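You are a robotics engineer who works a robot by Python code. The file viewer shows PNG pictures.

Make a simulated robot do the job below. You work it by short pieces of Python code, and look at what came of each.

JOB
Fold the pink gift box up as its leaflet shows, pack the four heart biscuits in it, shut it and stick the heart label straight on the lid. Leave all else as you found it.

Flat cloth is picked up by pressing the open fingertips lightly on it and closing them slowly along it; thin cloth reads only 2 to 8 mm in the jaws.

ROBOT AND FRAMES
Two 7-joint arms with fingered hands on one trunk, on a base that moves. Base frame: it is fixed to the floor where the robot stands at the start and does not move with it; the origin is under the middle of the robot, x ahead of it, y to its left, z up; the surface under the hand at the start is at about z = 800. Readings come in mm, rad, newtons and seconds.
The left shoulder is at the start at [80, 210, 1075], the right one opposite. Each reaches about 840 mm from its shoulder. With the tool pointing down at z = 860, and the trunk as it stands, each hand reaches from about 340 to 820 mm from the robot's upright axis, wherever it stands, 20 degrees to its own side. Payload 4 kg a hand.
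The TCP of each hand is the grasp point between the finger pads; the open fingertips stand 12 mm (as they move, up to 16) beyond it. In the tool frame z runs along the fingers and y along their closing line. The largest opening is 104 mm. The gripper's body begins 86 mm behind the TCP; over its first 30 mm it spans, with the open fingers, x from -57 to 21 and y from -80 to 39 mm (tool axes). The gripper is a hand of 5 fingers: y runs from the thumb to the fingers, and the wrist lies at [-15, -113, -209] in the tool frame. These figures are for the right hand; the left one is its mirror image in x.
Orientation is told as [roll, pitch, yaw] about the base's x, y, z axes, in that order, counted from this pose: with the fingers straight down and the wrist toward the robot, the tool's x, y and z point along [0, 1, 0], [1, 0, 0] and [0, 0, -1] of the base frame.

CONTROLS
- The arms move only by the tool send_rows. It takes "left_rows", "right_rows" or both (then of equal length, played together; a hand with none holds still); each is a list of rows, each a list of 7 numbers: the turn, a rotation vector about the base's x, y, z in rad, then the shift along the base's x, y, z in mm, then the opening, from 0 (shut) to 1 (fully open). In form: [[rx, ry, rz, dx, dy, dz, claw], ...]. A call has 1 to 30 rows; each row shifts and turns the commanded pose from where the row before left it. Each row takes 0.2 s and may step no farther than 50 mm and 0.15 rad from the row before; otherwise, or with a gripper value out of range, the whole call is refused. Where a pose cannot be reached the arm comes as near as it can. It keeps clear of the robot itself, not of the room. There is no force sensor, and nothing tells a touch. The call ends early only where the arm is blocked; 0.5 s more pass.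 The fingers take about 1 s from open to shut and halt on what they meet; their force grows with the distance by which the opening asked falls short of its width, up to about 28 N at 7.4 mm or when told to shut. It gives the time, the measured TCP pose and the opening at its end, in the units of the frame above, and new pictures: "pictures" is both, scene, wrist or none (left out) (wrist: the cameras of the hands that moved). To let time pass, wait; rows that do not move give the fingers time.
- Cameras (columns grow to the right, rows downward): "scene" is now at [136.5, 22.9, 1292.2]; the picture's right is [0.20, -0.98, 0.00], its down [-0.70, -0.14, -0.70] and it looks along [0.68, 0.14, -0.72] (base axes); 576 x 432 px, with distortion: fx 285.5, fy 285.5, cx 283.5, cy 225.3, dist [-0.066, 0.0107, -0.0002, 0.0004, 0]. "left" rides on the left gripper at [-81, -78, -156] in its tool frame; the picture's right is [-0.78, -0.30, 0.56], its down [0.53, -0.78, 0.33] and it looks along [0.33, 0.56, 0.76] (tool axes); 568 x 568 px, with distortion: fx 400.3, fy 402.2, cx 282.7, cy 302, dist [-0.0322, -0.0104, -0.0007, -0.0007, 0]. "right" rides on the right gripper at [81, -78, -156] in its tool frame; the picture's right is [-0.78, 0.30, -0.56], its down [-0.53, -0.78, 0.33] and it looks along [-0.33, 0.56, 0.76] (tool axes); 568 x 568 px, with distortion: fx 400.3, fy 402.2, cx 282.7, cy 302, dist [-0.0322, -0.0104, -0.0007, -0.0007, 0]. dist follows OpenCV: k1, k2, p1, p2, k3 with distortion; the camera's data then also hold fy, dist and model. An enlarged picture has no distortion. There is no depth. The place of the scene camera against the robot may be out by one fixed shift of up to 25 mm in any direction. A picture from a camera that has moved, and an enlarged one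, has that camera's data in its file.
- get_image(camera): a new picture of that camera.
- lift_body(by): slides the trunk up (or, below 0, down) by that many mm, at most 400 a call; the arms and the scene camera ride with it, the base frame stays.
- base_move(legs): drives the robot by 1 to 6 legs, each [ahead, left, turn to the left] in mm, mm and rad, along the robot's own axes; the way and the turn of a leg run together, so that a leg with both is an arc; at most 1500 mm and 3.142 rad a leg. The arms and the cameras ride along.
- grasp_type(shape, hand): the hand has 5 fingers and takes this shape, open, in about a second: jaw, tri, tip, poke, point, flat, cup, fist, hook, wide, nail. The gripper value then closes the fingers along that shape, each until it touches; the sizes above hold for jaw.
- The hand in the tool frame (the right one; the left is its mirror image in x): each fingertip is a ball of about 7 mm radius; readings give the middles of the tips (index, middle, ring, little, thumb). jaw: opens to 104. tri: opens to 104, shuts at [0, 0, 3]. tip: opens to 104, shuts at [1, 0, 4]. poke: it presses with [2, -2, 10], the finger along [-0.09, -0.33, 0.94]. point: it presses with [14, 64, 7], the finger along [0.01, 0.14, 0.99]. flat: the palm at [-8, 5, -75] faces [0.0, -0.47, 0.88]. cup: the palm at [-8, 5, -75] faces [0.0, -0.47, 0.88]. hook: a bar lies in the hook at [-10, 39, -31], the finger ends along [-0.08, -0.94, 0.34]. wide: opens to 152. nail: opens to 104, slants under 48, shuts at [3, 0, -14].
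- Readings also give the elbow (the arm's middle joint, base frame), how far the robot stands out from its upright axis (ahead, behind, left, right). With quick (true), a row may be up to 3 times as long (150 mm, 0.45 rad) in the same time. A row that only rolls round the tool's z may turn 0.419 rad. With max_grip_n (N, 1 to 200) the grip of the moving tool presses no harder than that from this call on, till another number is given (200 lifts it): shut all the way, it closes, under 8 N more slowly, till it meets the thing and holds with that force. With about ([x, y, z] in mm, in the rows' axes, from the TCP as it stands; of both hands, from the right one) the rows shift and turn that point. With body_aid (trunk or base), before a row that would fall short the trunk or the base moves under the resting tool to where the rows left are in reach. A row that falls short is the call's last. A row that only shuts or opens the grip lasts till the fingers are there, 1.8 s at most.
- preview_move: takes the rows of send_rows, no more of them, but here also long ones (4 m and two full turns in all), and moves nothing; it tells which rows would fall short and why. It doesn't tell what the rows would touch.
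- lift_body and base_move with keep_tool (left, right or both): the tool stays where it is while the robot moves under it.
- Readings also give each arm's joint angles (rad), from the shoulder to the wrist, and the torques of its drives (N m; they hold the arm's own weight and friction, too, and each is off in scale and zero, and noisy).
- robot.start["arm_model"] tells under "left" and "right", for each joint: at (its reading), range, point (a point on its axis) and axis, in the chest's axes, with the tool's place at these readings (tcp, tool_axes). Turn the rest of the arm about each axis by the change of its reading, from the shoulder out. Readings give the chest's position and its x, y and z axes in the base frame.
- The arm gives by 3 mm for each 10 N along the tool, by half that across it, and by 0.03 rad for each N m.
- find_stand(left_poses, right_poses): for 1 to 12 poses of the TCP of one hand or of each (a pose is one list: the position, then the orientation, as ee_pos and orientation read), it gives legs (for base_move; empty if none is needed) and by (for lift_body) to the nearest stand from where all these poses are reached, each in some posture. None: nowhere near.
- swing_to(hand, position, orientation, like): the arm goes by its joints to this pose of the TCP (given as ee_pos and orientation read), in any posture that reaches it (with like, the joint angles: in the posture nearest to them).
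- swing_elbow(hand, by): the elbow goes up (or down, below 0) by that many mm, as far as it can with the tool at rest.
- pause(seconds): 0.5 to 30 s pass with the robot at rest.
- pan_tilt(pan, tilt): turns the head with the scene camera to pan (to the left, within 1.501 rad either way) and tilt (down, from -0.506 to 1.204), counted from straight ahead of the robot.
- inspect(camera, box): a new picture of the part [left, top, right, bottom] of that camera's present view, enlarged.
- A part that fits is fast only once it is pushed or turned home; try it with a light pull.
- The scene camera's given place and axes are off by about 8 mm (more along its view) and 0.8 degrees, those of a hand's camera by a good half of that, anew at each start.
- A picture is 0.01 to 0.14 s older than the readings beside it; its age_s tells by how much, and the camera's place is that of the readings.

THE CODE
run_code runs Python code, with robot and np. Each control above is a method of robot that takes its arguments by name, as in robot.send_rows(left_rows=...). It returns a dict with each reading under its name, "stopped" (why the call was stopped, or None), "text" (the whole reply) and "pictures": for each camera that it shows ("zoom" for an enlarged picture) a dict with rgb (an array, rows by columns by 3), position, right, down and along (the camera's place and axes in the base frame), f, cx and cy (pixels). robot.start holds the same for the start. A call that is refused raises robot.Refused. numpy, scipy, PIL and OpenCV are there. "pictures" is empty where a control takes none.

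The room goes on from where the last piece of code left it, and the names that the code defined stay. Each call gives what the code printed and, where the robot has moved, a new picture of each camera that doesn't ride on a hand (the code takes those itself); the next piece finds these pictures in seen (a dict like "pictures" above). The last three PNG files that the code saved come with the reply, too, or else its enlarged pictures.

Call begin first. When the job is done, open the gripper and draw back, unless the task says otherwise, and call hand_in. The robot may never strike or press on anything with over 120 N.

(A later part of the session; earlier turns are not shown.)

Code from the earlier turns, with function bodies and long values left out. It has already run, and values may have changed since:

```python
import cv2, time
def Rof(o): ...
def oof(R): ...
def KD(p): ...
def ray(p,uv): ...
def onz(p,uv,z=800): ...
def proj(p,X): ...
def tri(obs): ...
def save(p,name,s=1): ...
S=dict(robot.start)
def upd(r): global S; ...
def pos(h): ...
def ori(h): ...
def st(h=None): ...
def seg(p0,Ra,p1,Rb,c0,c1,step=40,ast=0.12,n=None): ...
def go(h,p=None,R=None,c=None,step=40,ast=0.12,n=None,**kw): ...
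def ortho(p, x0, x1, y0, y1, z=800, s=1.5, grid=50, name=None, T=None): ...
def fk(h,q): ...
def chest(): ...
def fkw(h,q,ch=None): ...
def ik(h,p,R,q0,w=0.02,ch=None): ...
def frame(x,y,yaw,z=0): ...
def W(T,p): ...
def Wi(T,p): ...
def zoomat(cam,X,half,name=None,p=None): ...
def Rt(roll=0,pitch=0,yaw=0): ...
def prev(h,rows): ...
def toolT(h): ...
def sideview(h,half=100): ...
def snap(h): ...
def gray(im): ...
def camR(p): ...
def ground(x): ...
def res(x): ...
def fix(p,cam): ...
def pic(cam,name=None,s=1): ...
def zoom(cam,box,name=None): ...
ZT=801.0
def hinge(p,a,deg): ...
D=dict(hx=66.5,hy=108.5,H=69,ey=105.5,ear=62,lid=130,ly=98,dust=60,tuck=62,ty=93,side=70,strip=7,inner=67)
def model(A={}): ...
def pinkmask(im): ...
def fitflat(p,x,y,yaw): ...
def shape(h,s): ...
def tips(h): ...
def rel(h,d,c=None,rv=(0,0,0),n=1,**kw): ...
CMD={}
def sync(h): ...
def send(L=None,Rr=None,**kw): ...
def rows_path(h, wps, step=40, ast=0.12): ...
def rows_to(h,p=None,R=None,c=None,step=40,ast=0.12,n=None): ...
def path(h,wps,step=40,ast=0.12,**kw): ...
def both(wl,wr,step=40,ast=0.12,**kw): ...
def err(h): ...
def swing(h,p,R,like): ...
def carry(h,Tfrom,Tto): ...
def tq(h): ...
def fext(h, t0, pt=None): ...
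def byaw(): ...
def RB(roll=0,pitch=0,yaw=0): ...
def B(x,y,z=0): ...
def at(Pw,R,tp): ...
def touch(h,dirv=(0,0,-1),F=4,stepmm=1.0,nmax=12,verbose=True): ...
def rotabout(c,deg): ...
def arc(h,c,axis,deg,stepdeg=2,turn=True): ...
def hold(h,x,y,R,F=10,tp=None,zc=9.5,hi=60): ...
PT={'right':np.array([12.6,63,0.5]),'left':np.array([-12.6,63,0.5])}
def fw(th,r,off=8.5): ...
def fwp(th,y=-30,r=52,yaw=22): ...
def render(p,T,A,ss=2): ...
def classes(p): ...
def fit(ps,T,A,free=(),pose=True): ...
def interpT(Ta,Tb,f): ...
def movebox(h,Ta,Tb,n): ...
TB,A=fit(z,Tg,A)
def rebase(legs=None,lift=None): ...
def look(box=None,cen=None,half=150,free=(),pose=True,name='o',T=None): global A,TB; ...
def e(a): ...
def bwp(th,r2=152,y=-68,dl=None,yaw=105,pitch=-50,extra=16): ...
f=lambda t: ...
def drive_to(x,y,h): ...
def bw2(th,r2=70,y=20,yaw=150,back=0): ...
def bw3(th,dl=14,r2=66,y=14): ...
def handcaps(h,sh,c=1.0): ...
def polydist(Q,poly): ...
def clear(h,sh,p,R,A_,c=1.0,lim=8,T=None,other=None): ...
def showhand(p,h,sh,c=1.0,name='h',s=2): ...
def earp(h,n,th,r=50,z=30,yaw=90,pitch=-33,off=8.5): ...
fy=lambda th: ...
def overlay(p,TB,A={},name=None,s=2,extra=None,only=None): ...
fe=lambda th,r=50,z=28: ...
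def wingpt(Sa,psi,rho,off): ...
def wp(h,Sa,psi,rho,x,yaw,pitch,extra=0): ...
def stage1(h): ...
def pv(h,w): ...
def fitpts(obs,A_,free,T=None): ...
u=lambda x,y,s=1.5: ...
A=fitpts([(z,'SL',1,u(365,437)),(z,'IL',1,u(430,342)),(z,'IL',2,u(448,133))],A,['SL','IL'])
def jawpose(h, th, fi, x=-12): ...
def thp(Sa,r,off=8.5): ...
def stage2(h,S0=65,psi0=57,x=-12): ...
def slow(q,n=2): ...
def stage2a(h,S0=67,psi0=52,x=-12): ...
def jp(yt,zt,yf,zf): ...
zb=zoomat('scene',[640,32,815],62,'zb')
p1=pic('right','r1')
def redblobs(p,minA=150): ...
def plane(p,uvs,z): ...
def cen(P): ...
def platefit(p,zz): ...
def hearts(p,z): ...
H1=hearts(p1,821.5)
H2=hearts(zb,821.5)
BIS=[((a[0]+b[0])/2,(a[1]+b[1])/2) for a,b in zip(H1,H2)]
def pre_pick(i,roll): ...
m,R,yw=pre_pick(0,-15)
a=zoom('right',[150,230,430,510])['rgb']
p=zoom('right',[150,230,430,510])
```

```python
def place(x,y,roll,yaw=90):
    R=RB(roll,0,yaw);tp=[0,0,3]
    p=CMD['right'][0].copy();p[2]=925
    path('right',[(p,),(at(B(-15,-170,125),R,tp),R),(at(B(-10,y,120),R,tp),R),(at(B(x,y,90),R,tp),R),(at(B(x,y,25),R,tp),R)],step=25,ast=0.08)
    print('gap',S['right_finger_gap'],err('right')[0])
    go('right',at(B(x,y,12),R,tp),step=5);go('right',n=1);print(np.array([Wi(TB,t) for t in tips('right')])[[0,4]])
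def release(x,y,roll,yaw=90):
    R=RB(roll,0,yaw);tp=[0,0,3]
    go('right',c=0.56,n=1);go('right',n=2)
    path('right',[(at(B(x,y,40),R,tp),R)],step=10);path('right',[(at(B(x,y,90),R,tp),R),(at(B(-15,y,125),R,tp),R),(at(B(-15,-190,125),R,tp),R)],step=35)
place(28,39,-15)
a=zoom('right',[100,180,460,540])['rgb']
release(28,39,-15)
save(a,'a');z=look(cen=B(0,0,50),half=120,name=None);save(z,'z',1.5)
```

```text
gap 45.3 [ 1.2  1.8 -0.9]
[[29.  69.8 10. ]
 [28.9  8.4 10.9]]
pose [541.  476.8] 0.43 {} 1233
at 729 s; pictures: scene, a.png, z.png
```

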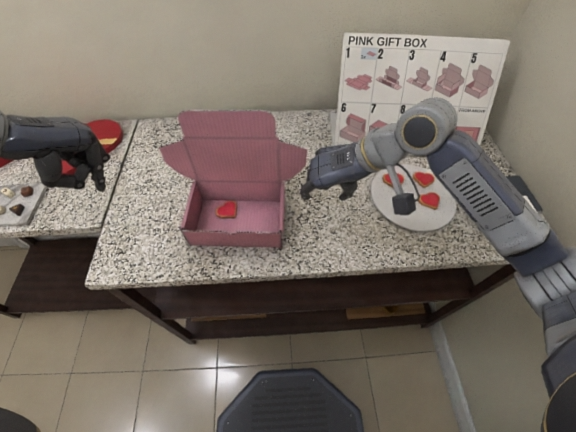

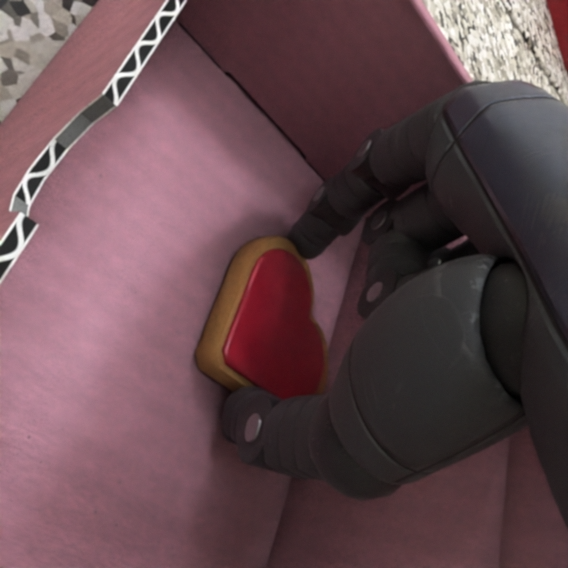

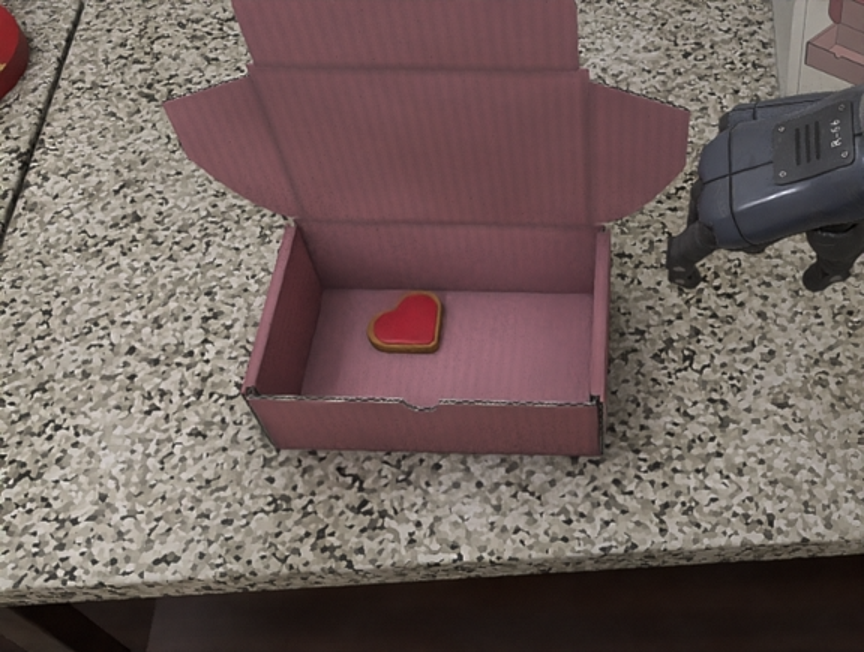

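```python
def inbox(z):
    for C,ax,ar in hearts(z,ZT+1.5+11): print(Wi(TB,[*C,0])[:2],ax,round(ar))
inbox(z)
def pick(i,roll):
    m,R,yw=pre_pick(i,roll);tp=[0,0,3]
    p=at([*m,925],R,tp);path('right',[(p,R,0.66),(at([*m,850],R,tp),R)],step=30);go('right',at([*m,825],R,tp),step=10)
    go('right',n=2);er=err('right')[0]
    go('right',at([*m,820.3],R,tp)-[0,0,np.clip(er[2],-2,2)*0.5],step=3);print(tips('right')[[0,4]])
    go('right',c=0,n=1,max_grip_n=5);go('right',n=6);g=S['right_finger_gap']
    rel('right',[0,0,40],n=6);print('gap',g,S['right_finger_gap'])
    return zoom('right',[150,230,430,510])['rgb']
a=pick(1,-15);save(a,'a')
```

```text
[32.2 31. ] 46.0 1455
[311.9 413.9] 111.0 1453
[[631.5  40.4 818.2]
 [597.6 -36.2 819.2]]
gap 45.0 45.5
at 739 s; pictures: scene, a.png
```

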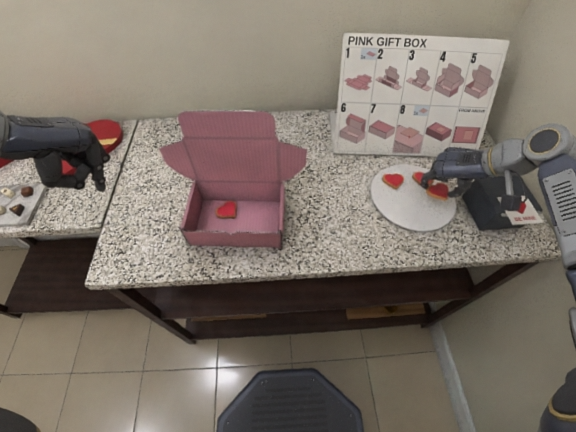

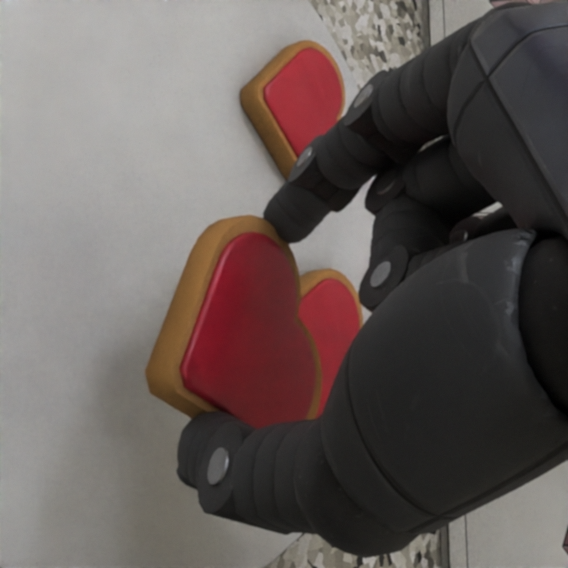

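```python
def release(x,y,roll,yaw=90,c=0.53):
    R=RB(roll,0,yaw);tp=[0,0,3]
    go('right',c=c,n=1);go('right',n=3)
    path('right',[(at(B(x,y,40),R,tp),R)],step=10);path('right',[(at(B(x,y,90),R,tp),R),(at(B(-15,y,125),R,tp),R),(at(B(-15,-190,125),R,tp),R)],step=35)
place(28,-36,-15);release(28,-36,-15)
z=look(cen=B(0,0,50),half=120,name=None);save(z,'z',1.5);inbox(z)
a=pick(2,-6);save(a,'a')
```

```text
gap 44.7 [ 0.7 -2.2 -2.3]
[[ 26.9 -11.1   8.5]
 [ 25.9 -71.9   9.7]]
pose [540.7 477. ] 0.41 {} 1261
[ 31.3 -46.2] 46.0 1434
[32.7 31. ] 47.0 1443
[311.3 412.7] -69.0 1415
[[705.1 113.1 817.9]
 [650.4  51.8 819.2]]
gap 44.9 44.9
at 762 s; pictures: scene, z.png, a.png
```

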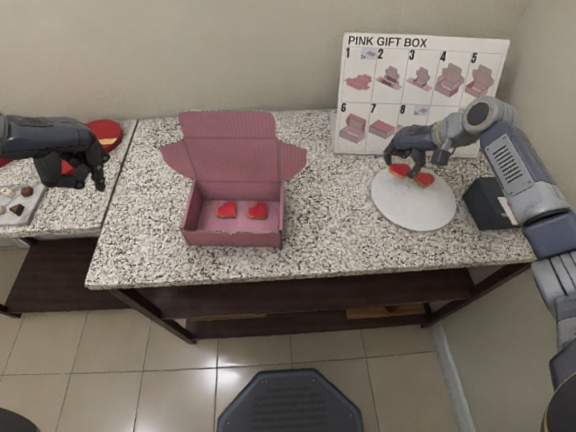

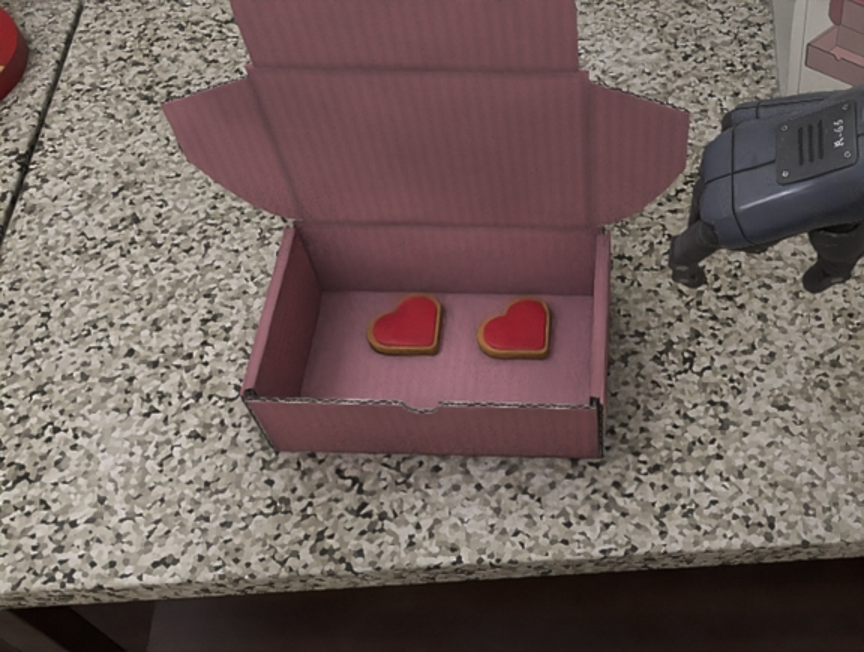

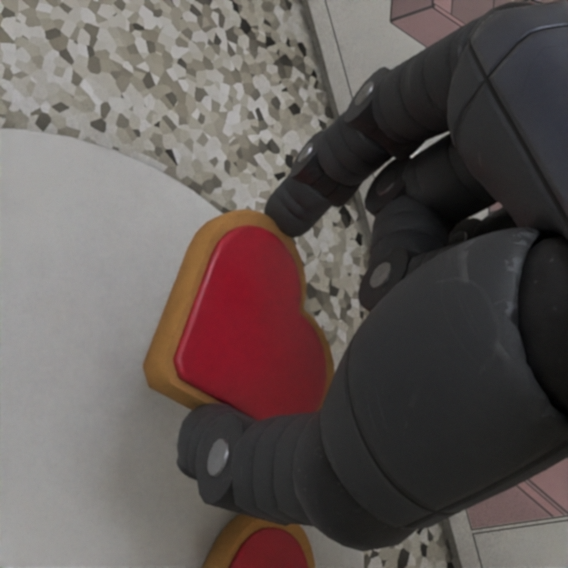

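```python
place(-28,39,-6);release(-28,39,-6)
z=look(cen=B(0,0,50),half=120,name=None);save(z,'z',1.5);inbox(z)
a=pick(3,-6);save(a,'a')
```

```text
gap 43.6 [-0.4  0.5 -3.7]
[[-26.9  65.7  10.7]
 [-29.4   5.7  10.6]]
pose [540.8 477.2] 0.19 {} 1328
[ 31.4 -46.3] 46.0 1442
[32.5 31.2] 47.0 1423
[310.4 414.7] 111.0 1382
[[720.2  27.7 818.5]
 [653.8 -22.7 819.4]]
gap 44.8 44.8
at 786 s; pictures: scene, z.png, a.png
```

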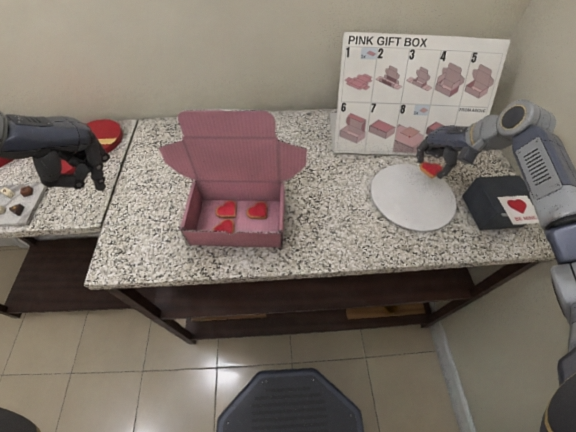

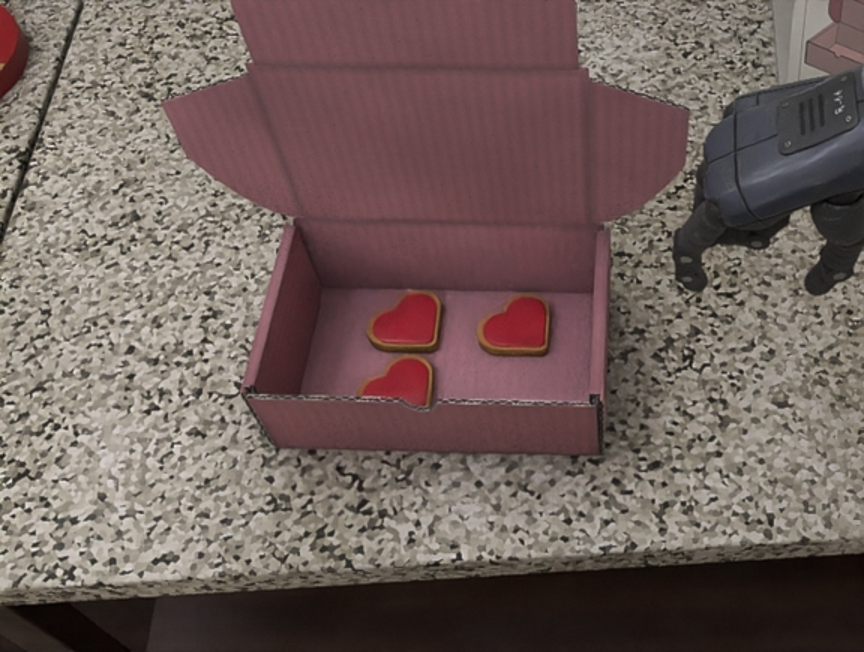

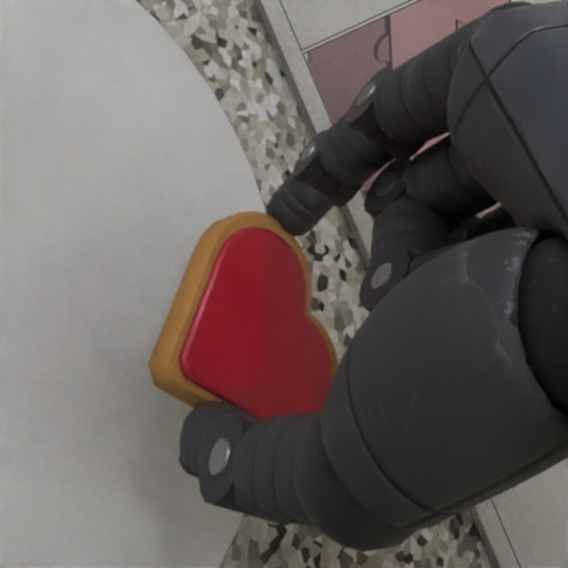

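```python
place(-28,-36,-6);release(-28,-36,-6)
go('right',B(-10,-150,130),RB(0,15,75));p=pic('right');overlay(p,TB,A,'r',1.5);inbox(p)
go('right',B(-60,-260,170),RB(0,0,70))
drive_to(30,455,0.02);r=upd(robot.pan_tilt(pan=0.0,tilt=1.0))
z=look(cen=B(0,0,70),half=150,free=['B','lid']);inbox(z)
```

```text
gap 44.6 [-1.8 -0.8 -1.7]
[[-28.5  -9.9   8.8]
 [-29.8 -70.2   9.1]]
[32.4 31.6] 46.0 1345
[ 32.7 -45.9] -65.0 1274
[29.9, 449.5, 0.018] [31.8, 452.2, 1189.0]
pose [541.1 477.1] 0.33 {'B': 82.5, 'lid': 8.0} 2086
[ 31.4 -46.4] 47.0 1472
[32.3 31.2] 47.0 1443
at 806 s; pictures: scene, r.png, o.png
```

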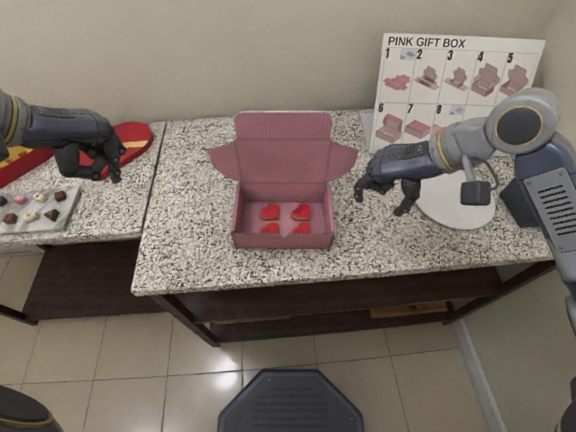

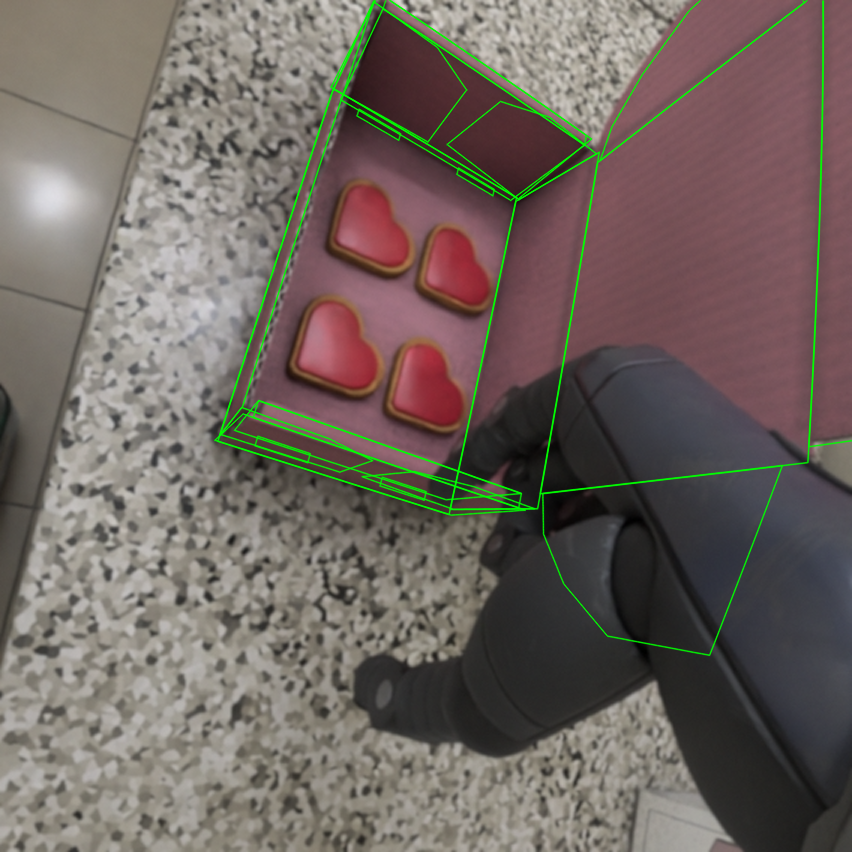

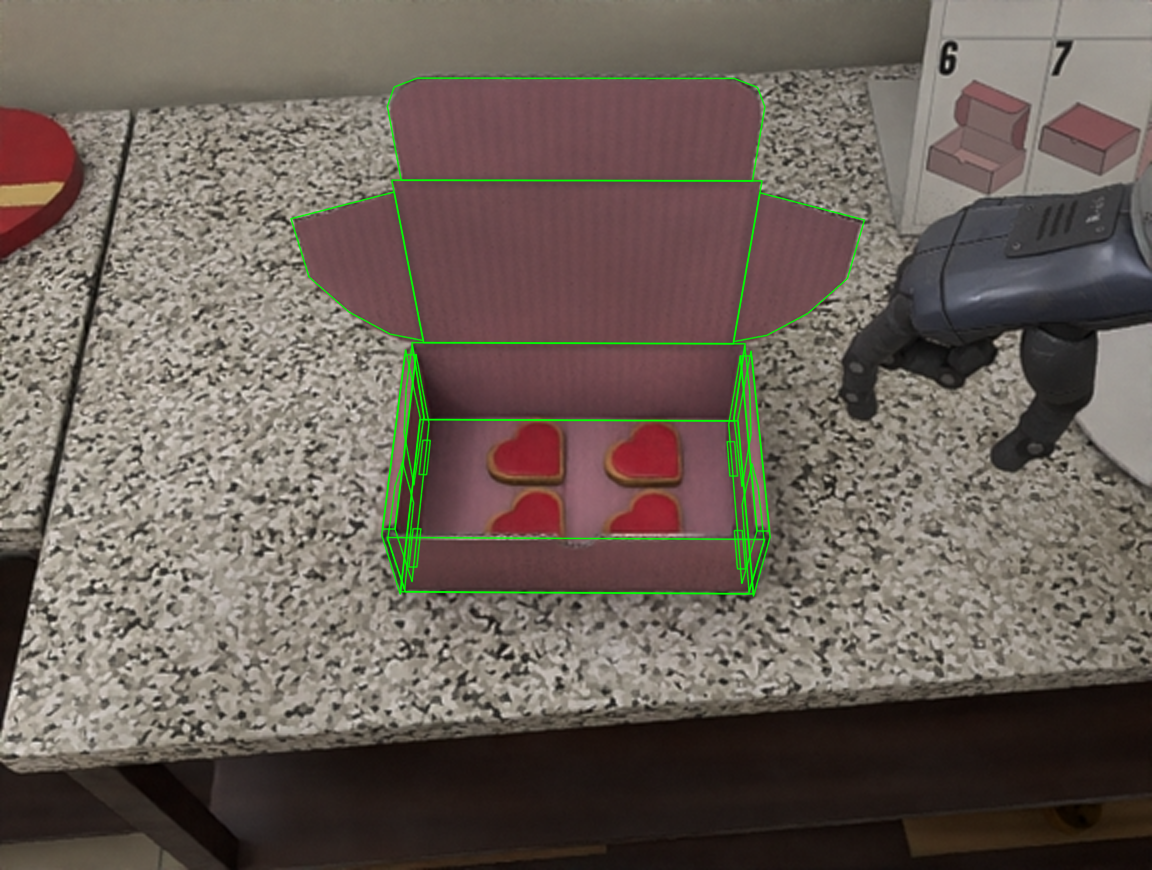

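```python
shape('right','point')
RL=RB(0,0,-85)
go('left',at(B(-20,60,140),RL,[-1,0,3]),RL);go('left',at(B(-4,-5,100),RL,[-1,0,3]),RL)
hold('left',-4,-5,RL,F=11)
Lh=('left','poke',CMD['left'][0],CMD['left'][1])
def dustp(h,ph,r=46,z=137,comp=1.0):
    t=1 if h=='left' else -1;a=np.radians(ph);off=8.5
    dx=22*np.clip(ph/30,0,1)*np.cos(a)*(1 if ph<90 else 0.7)*comp
    x=76-r*np.sin(a)+off*np.cos(a)-dx;y=t*(98+r*np.cos(a)+off*np.sin(a))
    R=RB(0,-30,-t*np.interp(ph,[0,60,135],[87,72,52]));return (at(B(x,y,z),R,PT[h]),R,None)
for ph in (-15,0,30,60,90,110,125,138):
    p,R,_=dustp('right',ph,comp=0);print(ph,clear('right','point',p,R,dict(A,DR=max(ph,0)),other=Lh),'|',clear(*Lh,dict(A,DR=max(ph,0)),lim=12))
ey=TB[:3,1];ex=TB[:3,0];p0,R0_,_=dustp('right',-16)
w=[(p0-ey*50-ex*10,R0_),(p0,R0_)]
pv('right',w+[dustp('right',t) for t in range(0,139,15)])
```

```text
0 [540.  472.5 813.9] [-1.2 -2.5  0. ] [-1.4 -0.5  1.4]
1 [540.  472.5 812.6] [ 1.9 -3.   1.1] [-0.4 -0.5  0.5]
2 [540.  472.5 811.3] [ 1.  -1.3  1.5] [-0.5 -0.6  5.1]
3 [540.  472.5 810. ] [ 1.  -1.5  2.7] [-0.3 -0.   5.8]
4 [540.  472.5 808.7] [ 1.1 -1.8  3.8] [-0.3  0.2  7.7]
5 [540.  472.5 807.4] [ 0.8 -3.6  5.7] [-0.6 -0.9 10.2]
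6 [540.  472.5 806.1] [ 0.8 -3.7  6.8] [-0.6 -0.  12. ]
-15  | base/idx:-8 table/idx:-5
0 DR/idx:1 | base/idx:-8 table/idx:-5
30 DR/idx:1 | base/idx:-8 table/idx:-5
60 DR/idx:1 | base/idx:-8 table/idx:-5
90 DR/idx:0 | base/idx:-8 table/idx:-5
110 DR/idx:0 | base/idx:-8 table/idx:-5
125 DR/idx:-0 | base/idx:-8 table/idx:-5
138 DR/idx:-0 | base/idx:-8 table/idx:-5
every row is in reach
at 816 s; pictures: scene
```

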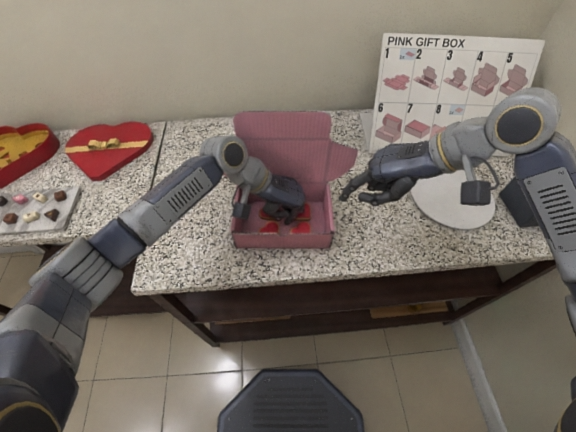

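```python
path('right',[(CMD['right'][0]-ey*50,)]+w,step=30)
path('right',[dustp('right',t) for t in range(-10,46,5)])
a=overlay(zoomat('scene',B(40,-80,120),80),TB,dict(A,DR=45),s=1.3)
path('right',[dustp('right',t) for t in range(50,91,5)])
b=overlay(zoomat('scene',B(40,-80,120),80),TB,dict(A,DR=90),s=1.3)
save(np.hstack([a,b]),'a');pic('right','r');
```

```text
at 825 s; pictures: scene, a.png, r.png
```

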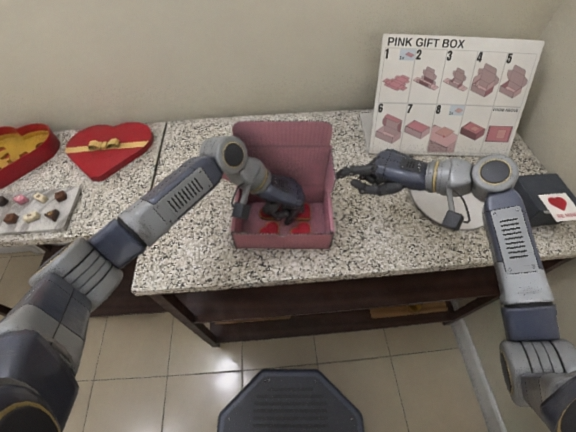

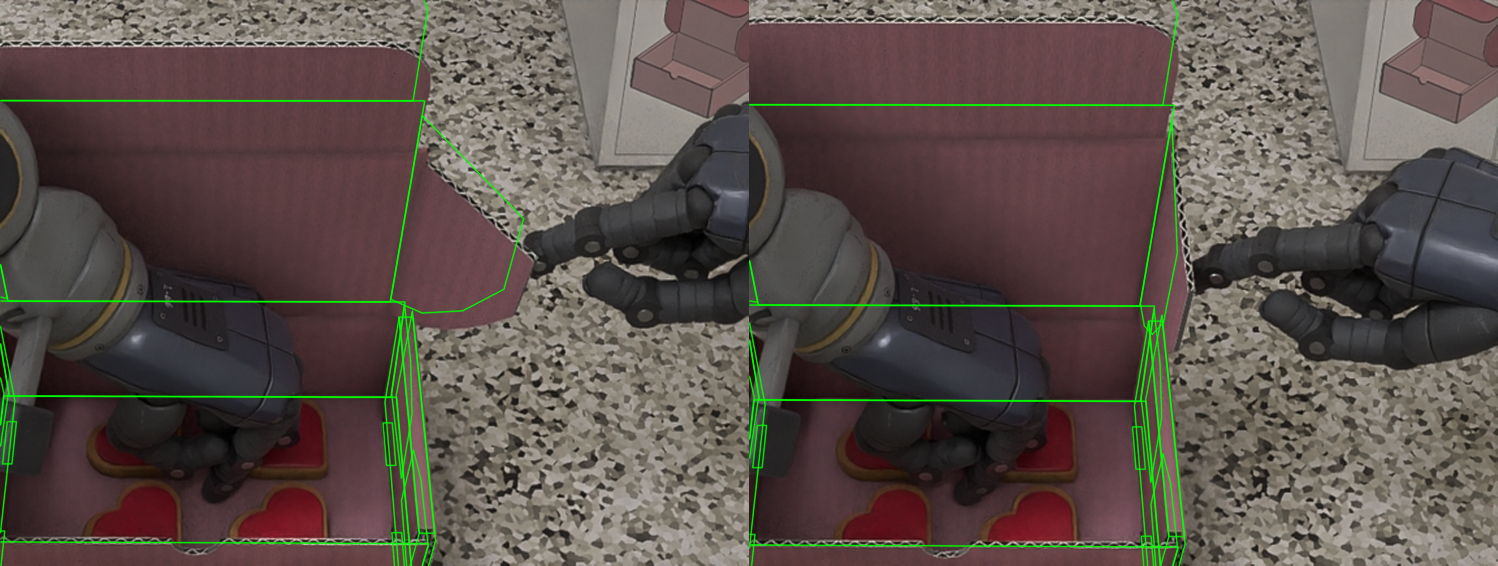

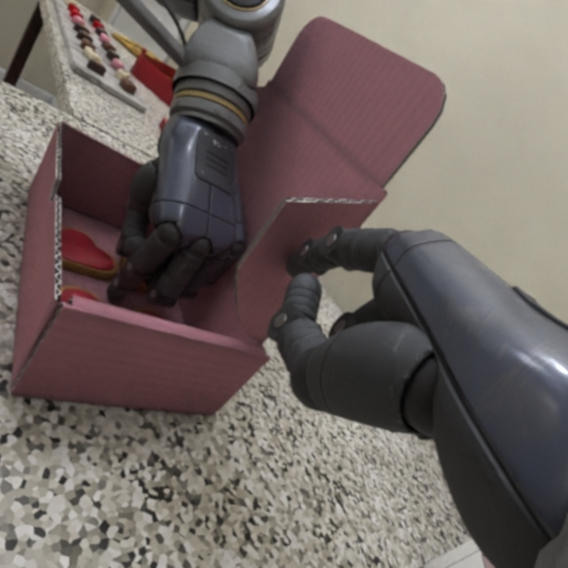

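```python
path('right',[dustp('right',t) for t in range(95,116,5)])
a=zoomat('scene',B(40,-80,120),80)
path('right',[dustp('right',t) for t in range(120,136,5)])
b=zoomat('scene',B(40,-80,120),80)
save(np.hstack([overlay(a,TB,dict(A,DR=115),s=1.3,only=['DR','lid']),overlay(b,TB,dict(A,DR=135),s=1.3,only=['DR','lid'])]),'a');pr=pic('right','r',1.5);print(Wi(TB,tips('right')[0]))
```

```text
[ 44.9 -72.  138.7]
at 827 s; pictures: scene, a.png, r.png
```

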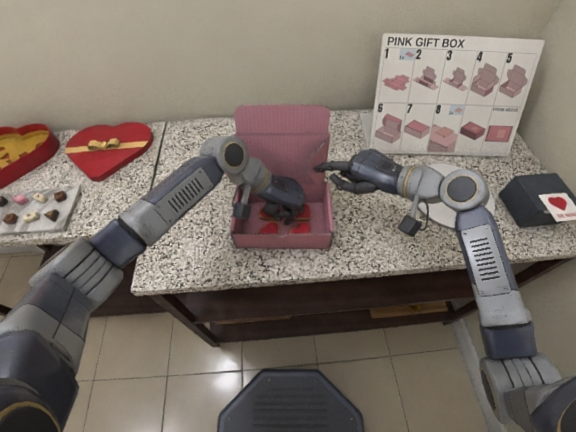

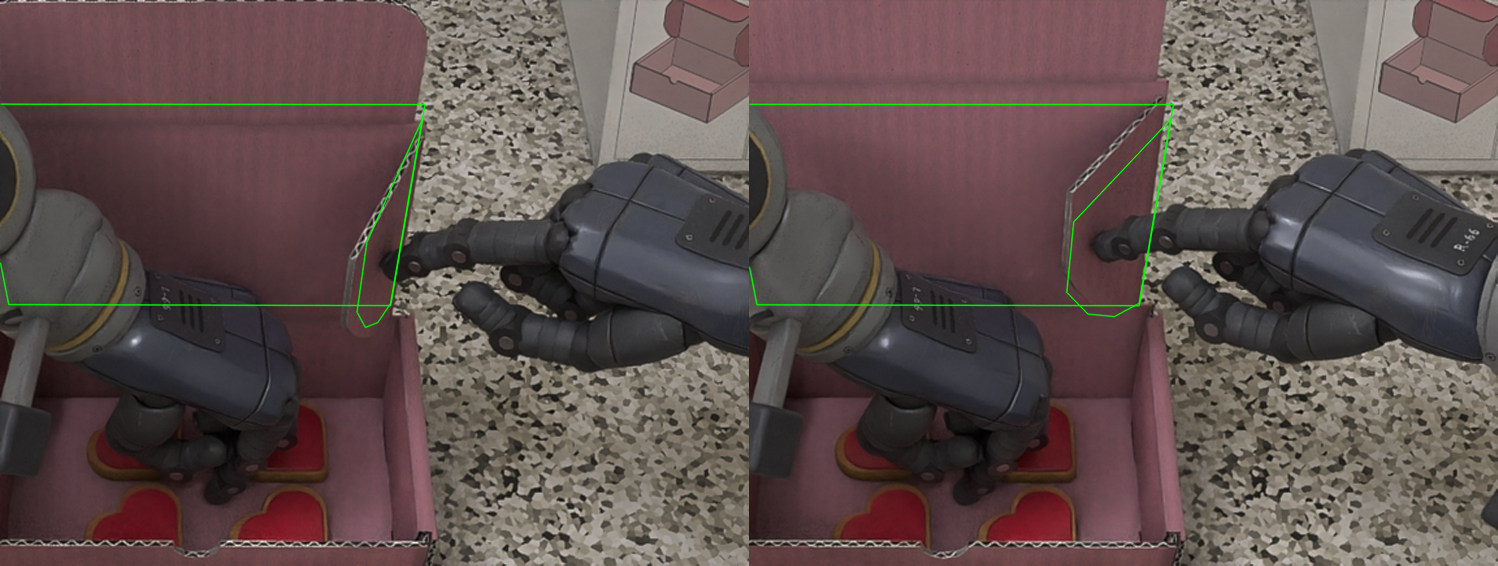

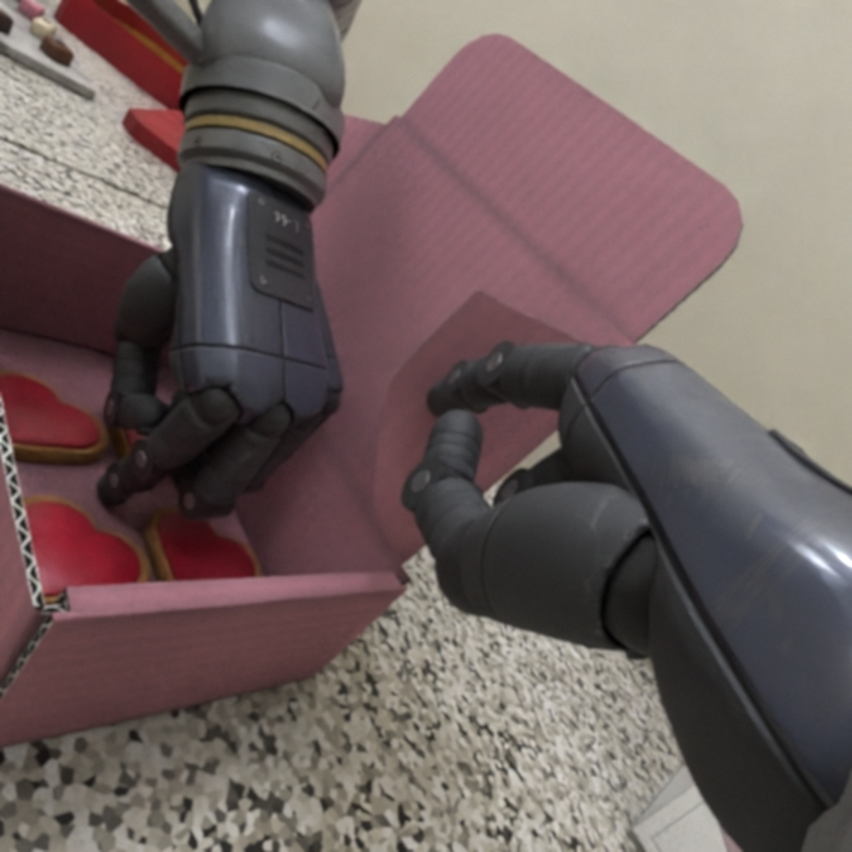

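```python
path('right',[dustp('right',t,comp=0.5) for t in range(128,69,-8)]+[(dustp('right',70)[0]-ey*70,)])
A['DR']=93
z=zoomat('scene',B(40,-80,120),80);pr=pic('right')
save(np.hstack([overlay(z,TB,A,s=1.3,only=['DR','lid','T']),cv2.resize(z['rgb'],None,fx=1.3,fy=1.3)]),'a');overlay(pr,TB,A,'r',1.3,only=['DR','lid','T']);
```

```text
at 830 s; pictures: scene, a.png, r.png
```

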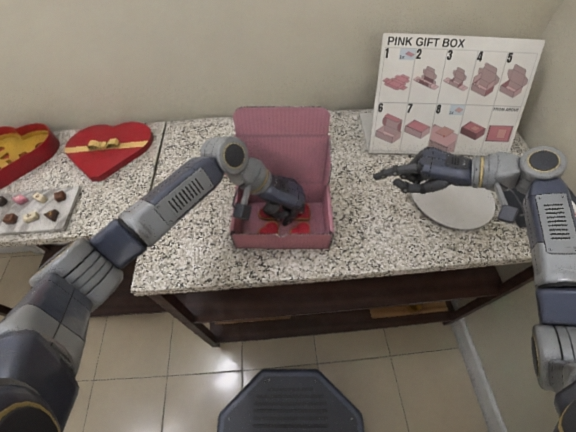

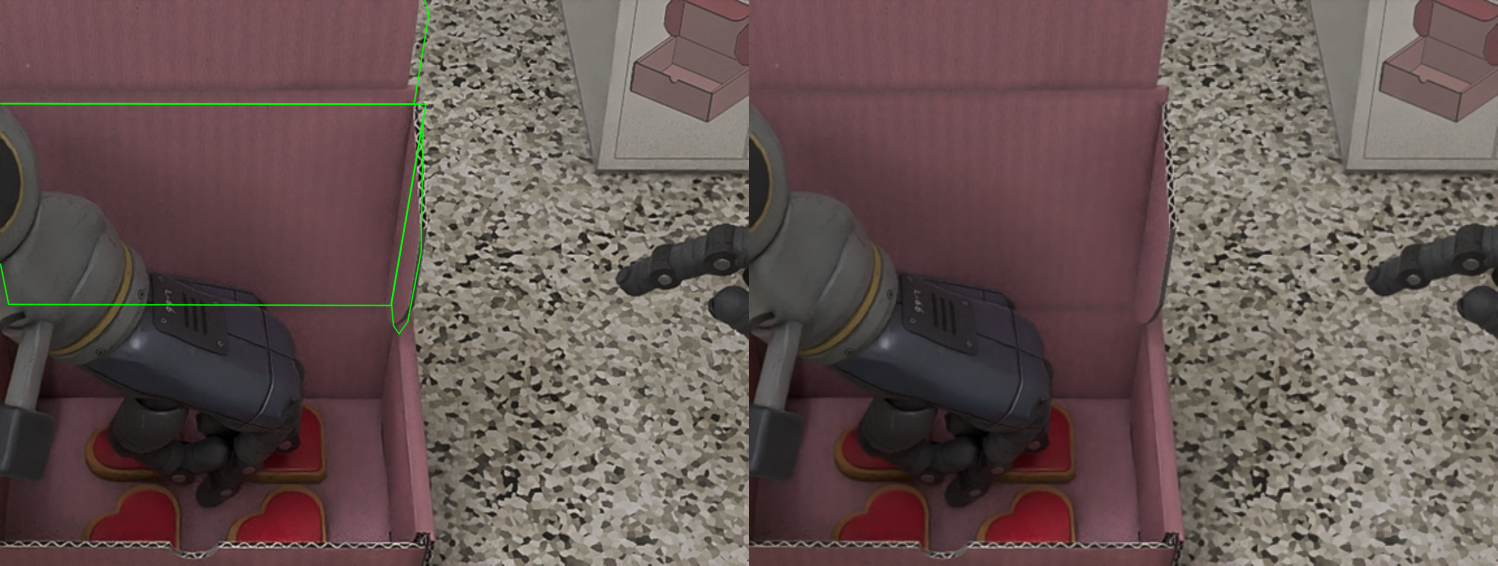

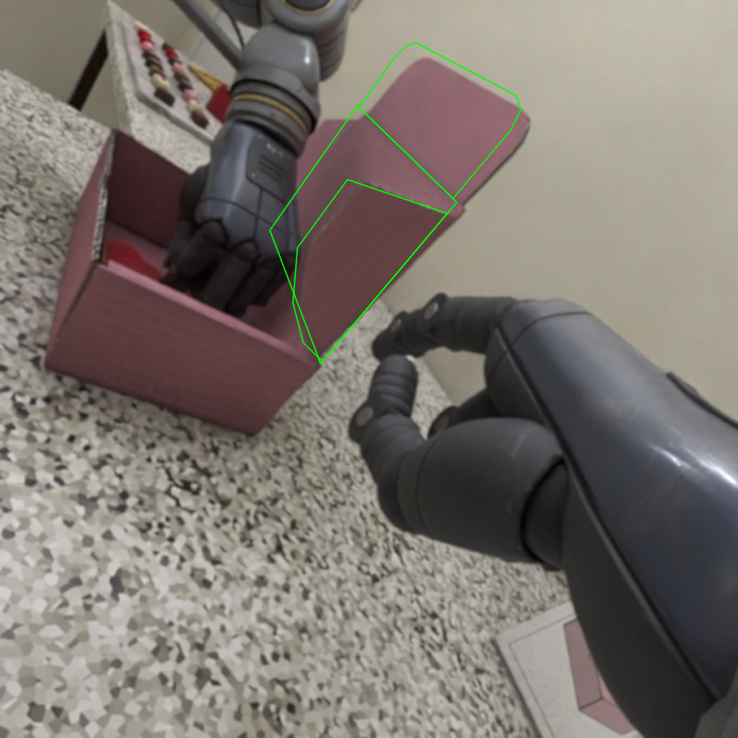

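```python
path('right',[dustp('right',75,r=40,comp=0)]+[dustp('right',t,r=43,comp=1.3) for t in list(range(85,141,5))+[144]],step=20)
b=zoomat('scene',B(40,-80,120),80)
path('right',[dustp('right',t,comp=0.7) for t in range(136,75,-8)]+[(dustp('right',75)[0]-ey*70,)])
z=zoomat('scene',B(40,-80,120),80);A['lid']=3
save(np.hstack([overlay(b,TB,dict(A,DR=143,lid=-5),s=1.3,only=['DR','lid']),overlay(z,TB,dict(A,DR=93),s=1.3,only=['DR','lid','T'])]),'a');save(z,'z',2)
```

```text
at 837 s; pictures: scene, a.png, z.png
```

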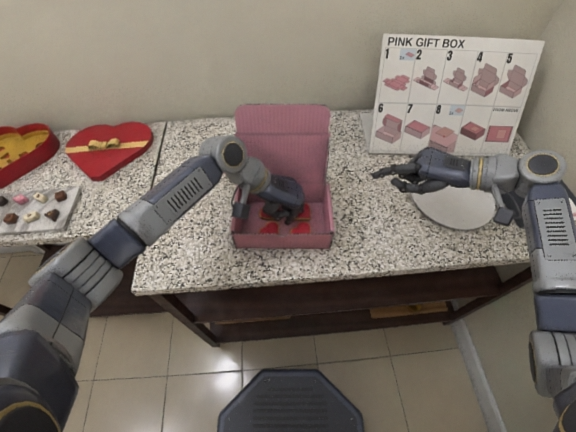

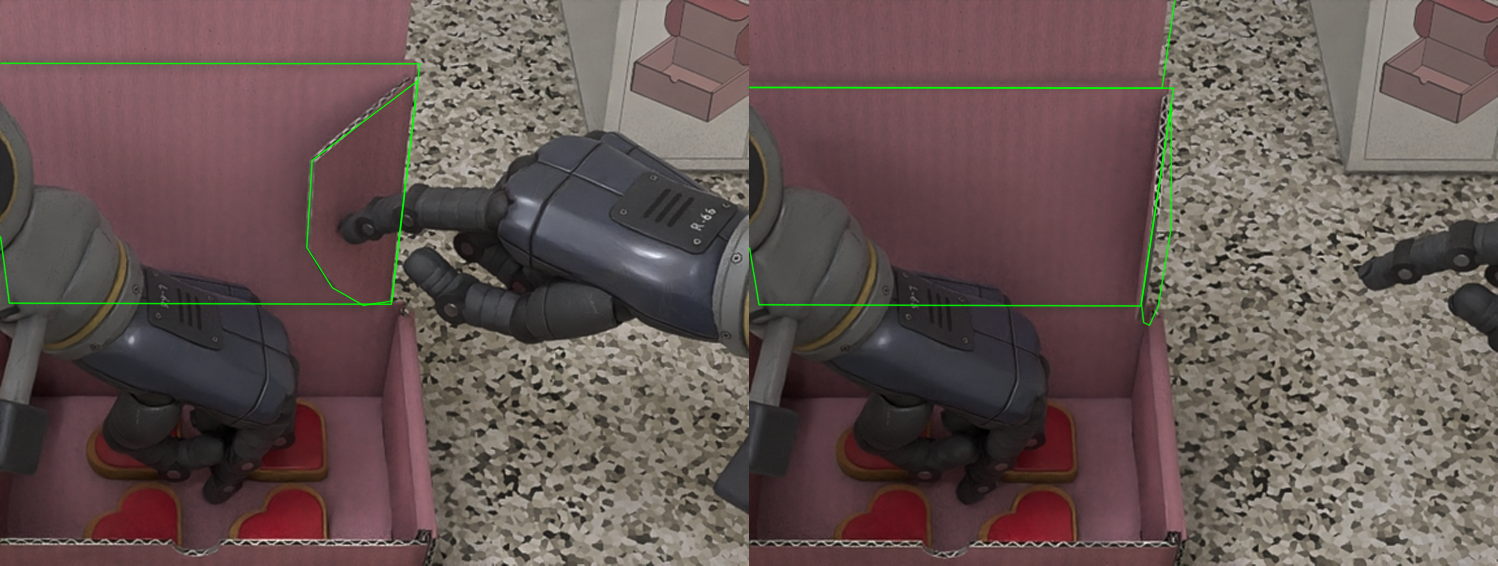

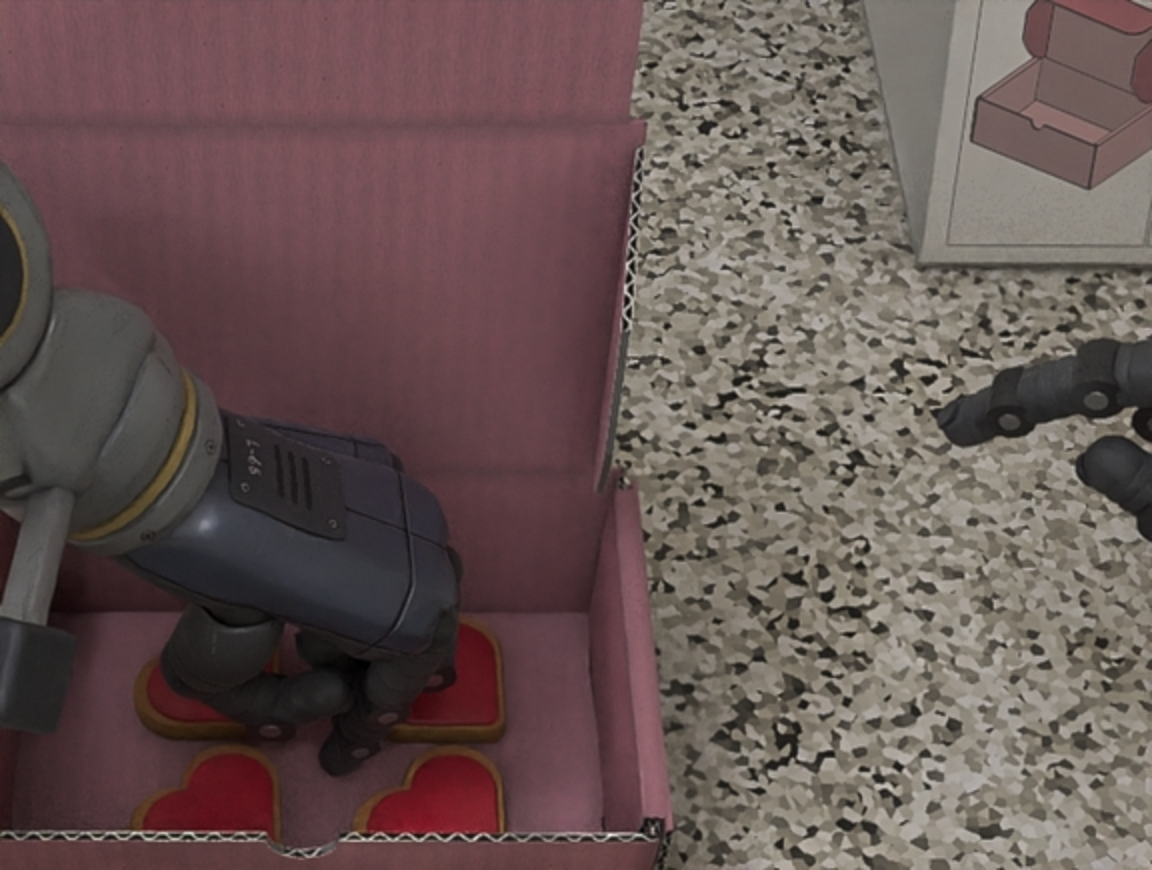

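```python
D['ly']=96.5;A['DR']=97
path('left',[(CMD['left'][0]+[0,0,60],),(CMD['left'][0]+[-25,0,110],),(B(-60,260,170),RB(0,-25,-80))],step=30)
go('right',B(-90,-230,170),RB(0,0,50))
shape('left','point');shape('right','poke')
z=look(cen=B(0,0,70),half=150,free=['B','lid'])
for yaw in (20,35,50,65):
  for x in (0,-12):
    R=RB(0,0,yaw);p=at(B(x,-10,9),R,[1,0,3])
    pl,Rl,_=dustp('left',143,r=43,comp=1.3)
    print(yaw,x,clear('right','poke',p,R,dict(A,B=92,lid=12,DL=30),lim=10),'|',clear('right','poke',p,R,dict(A,DL=143),lim=10,other=('left','point',pl,Rl)))
```

```text
pose [542.7 477.2] 0.94 {'B': 80.2, 'lid': 4.0} 2064
20 0 base/idx:1 lid/palm:5 table/idx:3 | base/idx:1 table/idx:3
20 -12 base/idx:1 F/thumb:-2 table/idx:3 | base/idx:1 F/thumb:-2 table/idx:3
35 0 base/idx:1 lid/lit:6 lid/palm:-3 lid/ring:8 DR/palm:2 DR/wrist:7 table/idx:3 | base/idx:1 table/idx:3
35 -12 base/idx:1 F/thumb:2 lid/palm:9 DR/palm:9 table/idx:3 | base/idx:1 F/thumb:2 table/idx:3
50 0 base/idx:1 B/lit:7 lid/lit:0 lid/palm:-8 lid/ring:7 DR/palm:-10 DR/wrist:-10 table/idx:3 | base/idx:1 table/idx:3
50 -12 base/idx:1 F/thumb:9 lid/palm:4 DR/palm:-5 DR/wrist:-2 table/idx:3 | base/idx:1 F/thumb:9 table/idx:3
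65 0 base/idx:1 B/lit:6 lid/lit:-3 lid/palm:-9 lid/ring:8 DR/palm:-11 DR/wrist:-22 table/idx:3 | base/idx:1 DR/palm:6 table/idx:3
65 -12 base/idx:1 lid/lit:9 lid/palm:2 DR/palm:-12 DR/wrist:-18 table/idx:3 | base/idx:1 table/idx:3
at 845 s; pictures: scene, o.png
```

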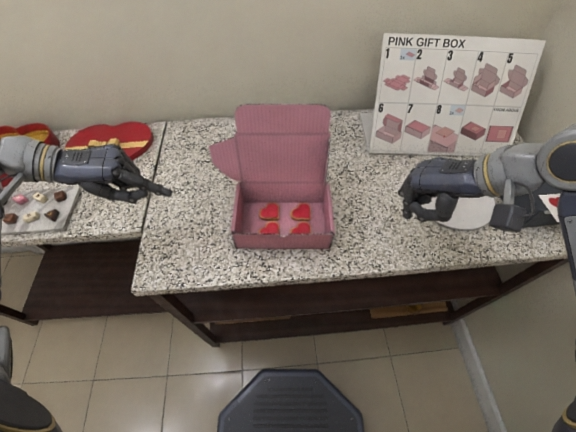

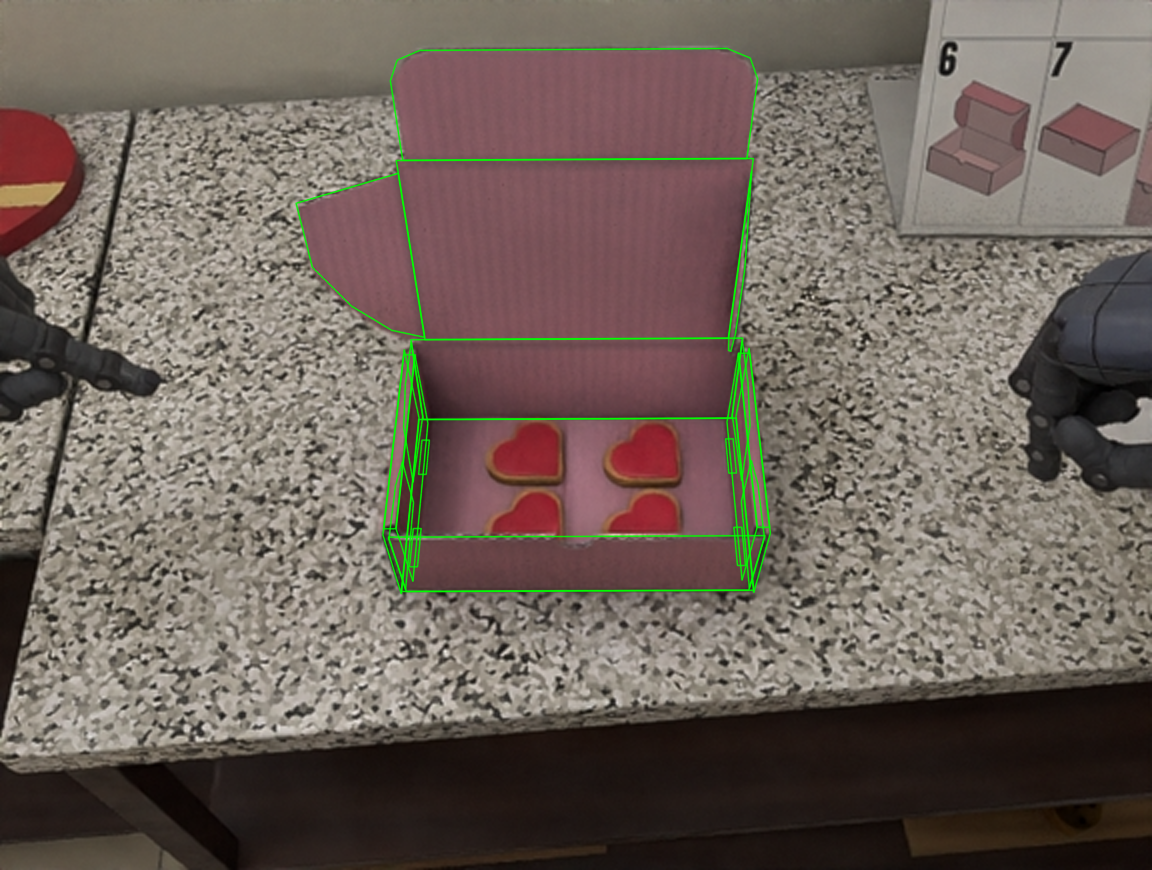

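```python
RR=RB(0,0,28)
go('right',at(B(-30,-30,130),RR,[1,0,3]),RR);go('right',at(B(-1,-10,90),RR,[1,0,3]),RR)
hold('right',-1,-10,RR,F=11)
ey=TB[:3,1];ex=TB[:3,0];p0,R0_,_=dustp('left',-27);p0=p0+ey*3
w=[(p0+ey*60-ex*10,R0_),(p0,R0_)]
print(clear('left','point',p0,R0_,A,lim=15))
if pv('left',w+[dustp('left',t) for t in range(0,139,15)]):
    path('left',w,step=30)
    path('left',[dustp('left',t) for t in range(-15,91,5)])
    a=overlay(zoomat('scene',B(40,80,120),80),TB,dict(A,DL=90),s=1.3,only=['DL','lid'])
    path('left',[dustp('left',t,r=np.interp(t,[90,130],[46,43]),comp=1.3) for t in list(range(95,136,5))+[140]])
    b=zoomat('scene',B(40,80,120),80)
    save(np.hstack([a,overlay(b,TB,dict(A,DL=141,B=82,lid=-5),s=1.3,only=['DL','lid'])]),'a')
```

```text
0 [543.2 464.4 813.7] [-1.5 -0.2  0.1] [0.2 0.4 0.3]
1 [543.2 464.4 812.4] [-1.8 -0.3  1.6] [0.6 2.1 2. ]
2 [543.2 464.4 811.1] [-1.   0.5  1.4] [-0.6  2.1  3.7]
3 [543.2 464.4 809.8] [0.8 0.1 3.7] [-1.4  1.2  5.1]
4 [543.2 464.4 808.5] [1.1 0.3 5. ] [0.  2.  6.8]
5 [543.2 464.4 807.2] [0.9 0.2 6.4] [-1.8  0.7  8.9]
6 [543.2 464.4 805.9] [0.8 0.2 7.9] [-0.8  1.2 10.6]
7 [543.2 464.4 804.6] [1.1 0.3 8.8] [-2.6 -0.4 13.4]
DL/idx:7
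left hand would fall short: row 1, 2 (row 1: joint 4 at its end (1 is at the shoulder); short by 23.0 mm and 0.017 rad; another posture of the arm reaches the last pose; with body_aid the robot looks for a place from which the rows are in reach)
at 854 s; pictures: scene
```

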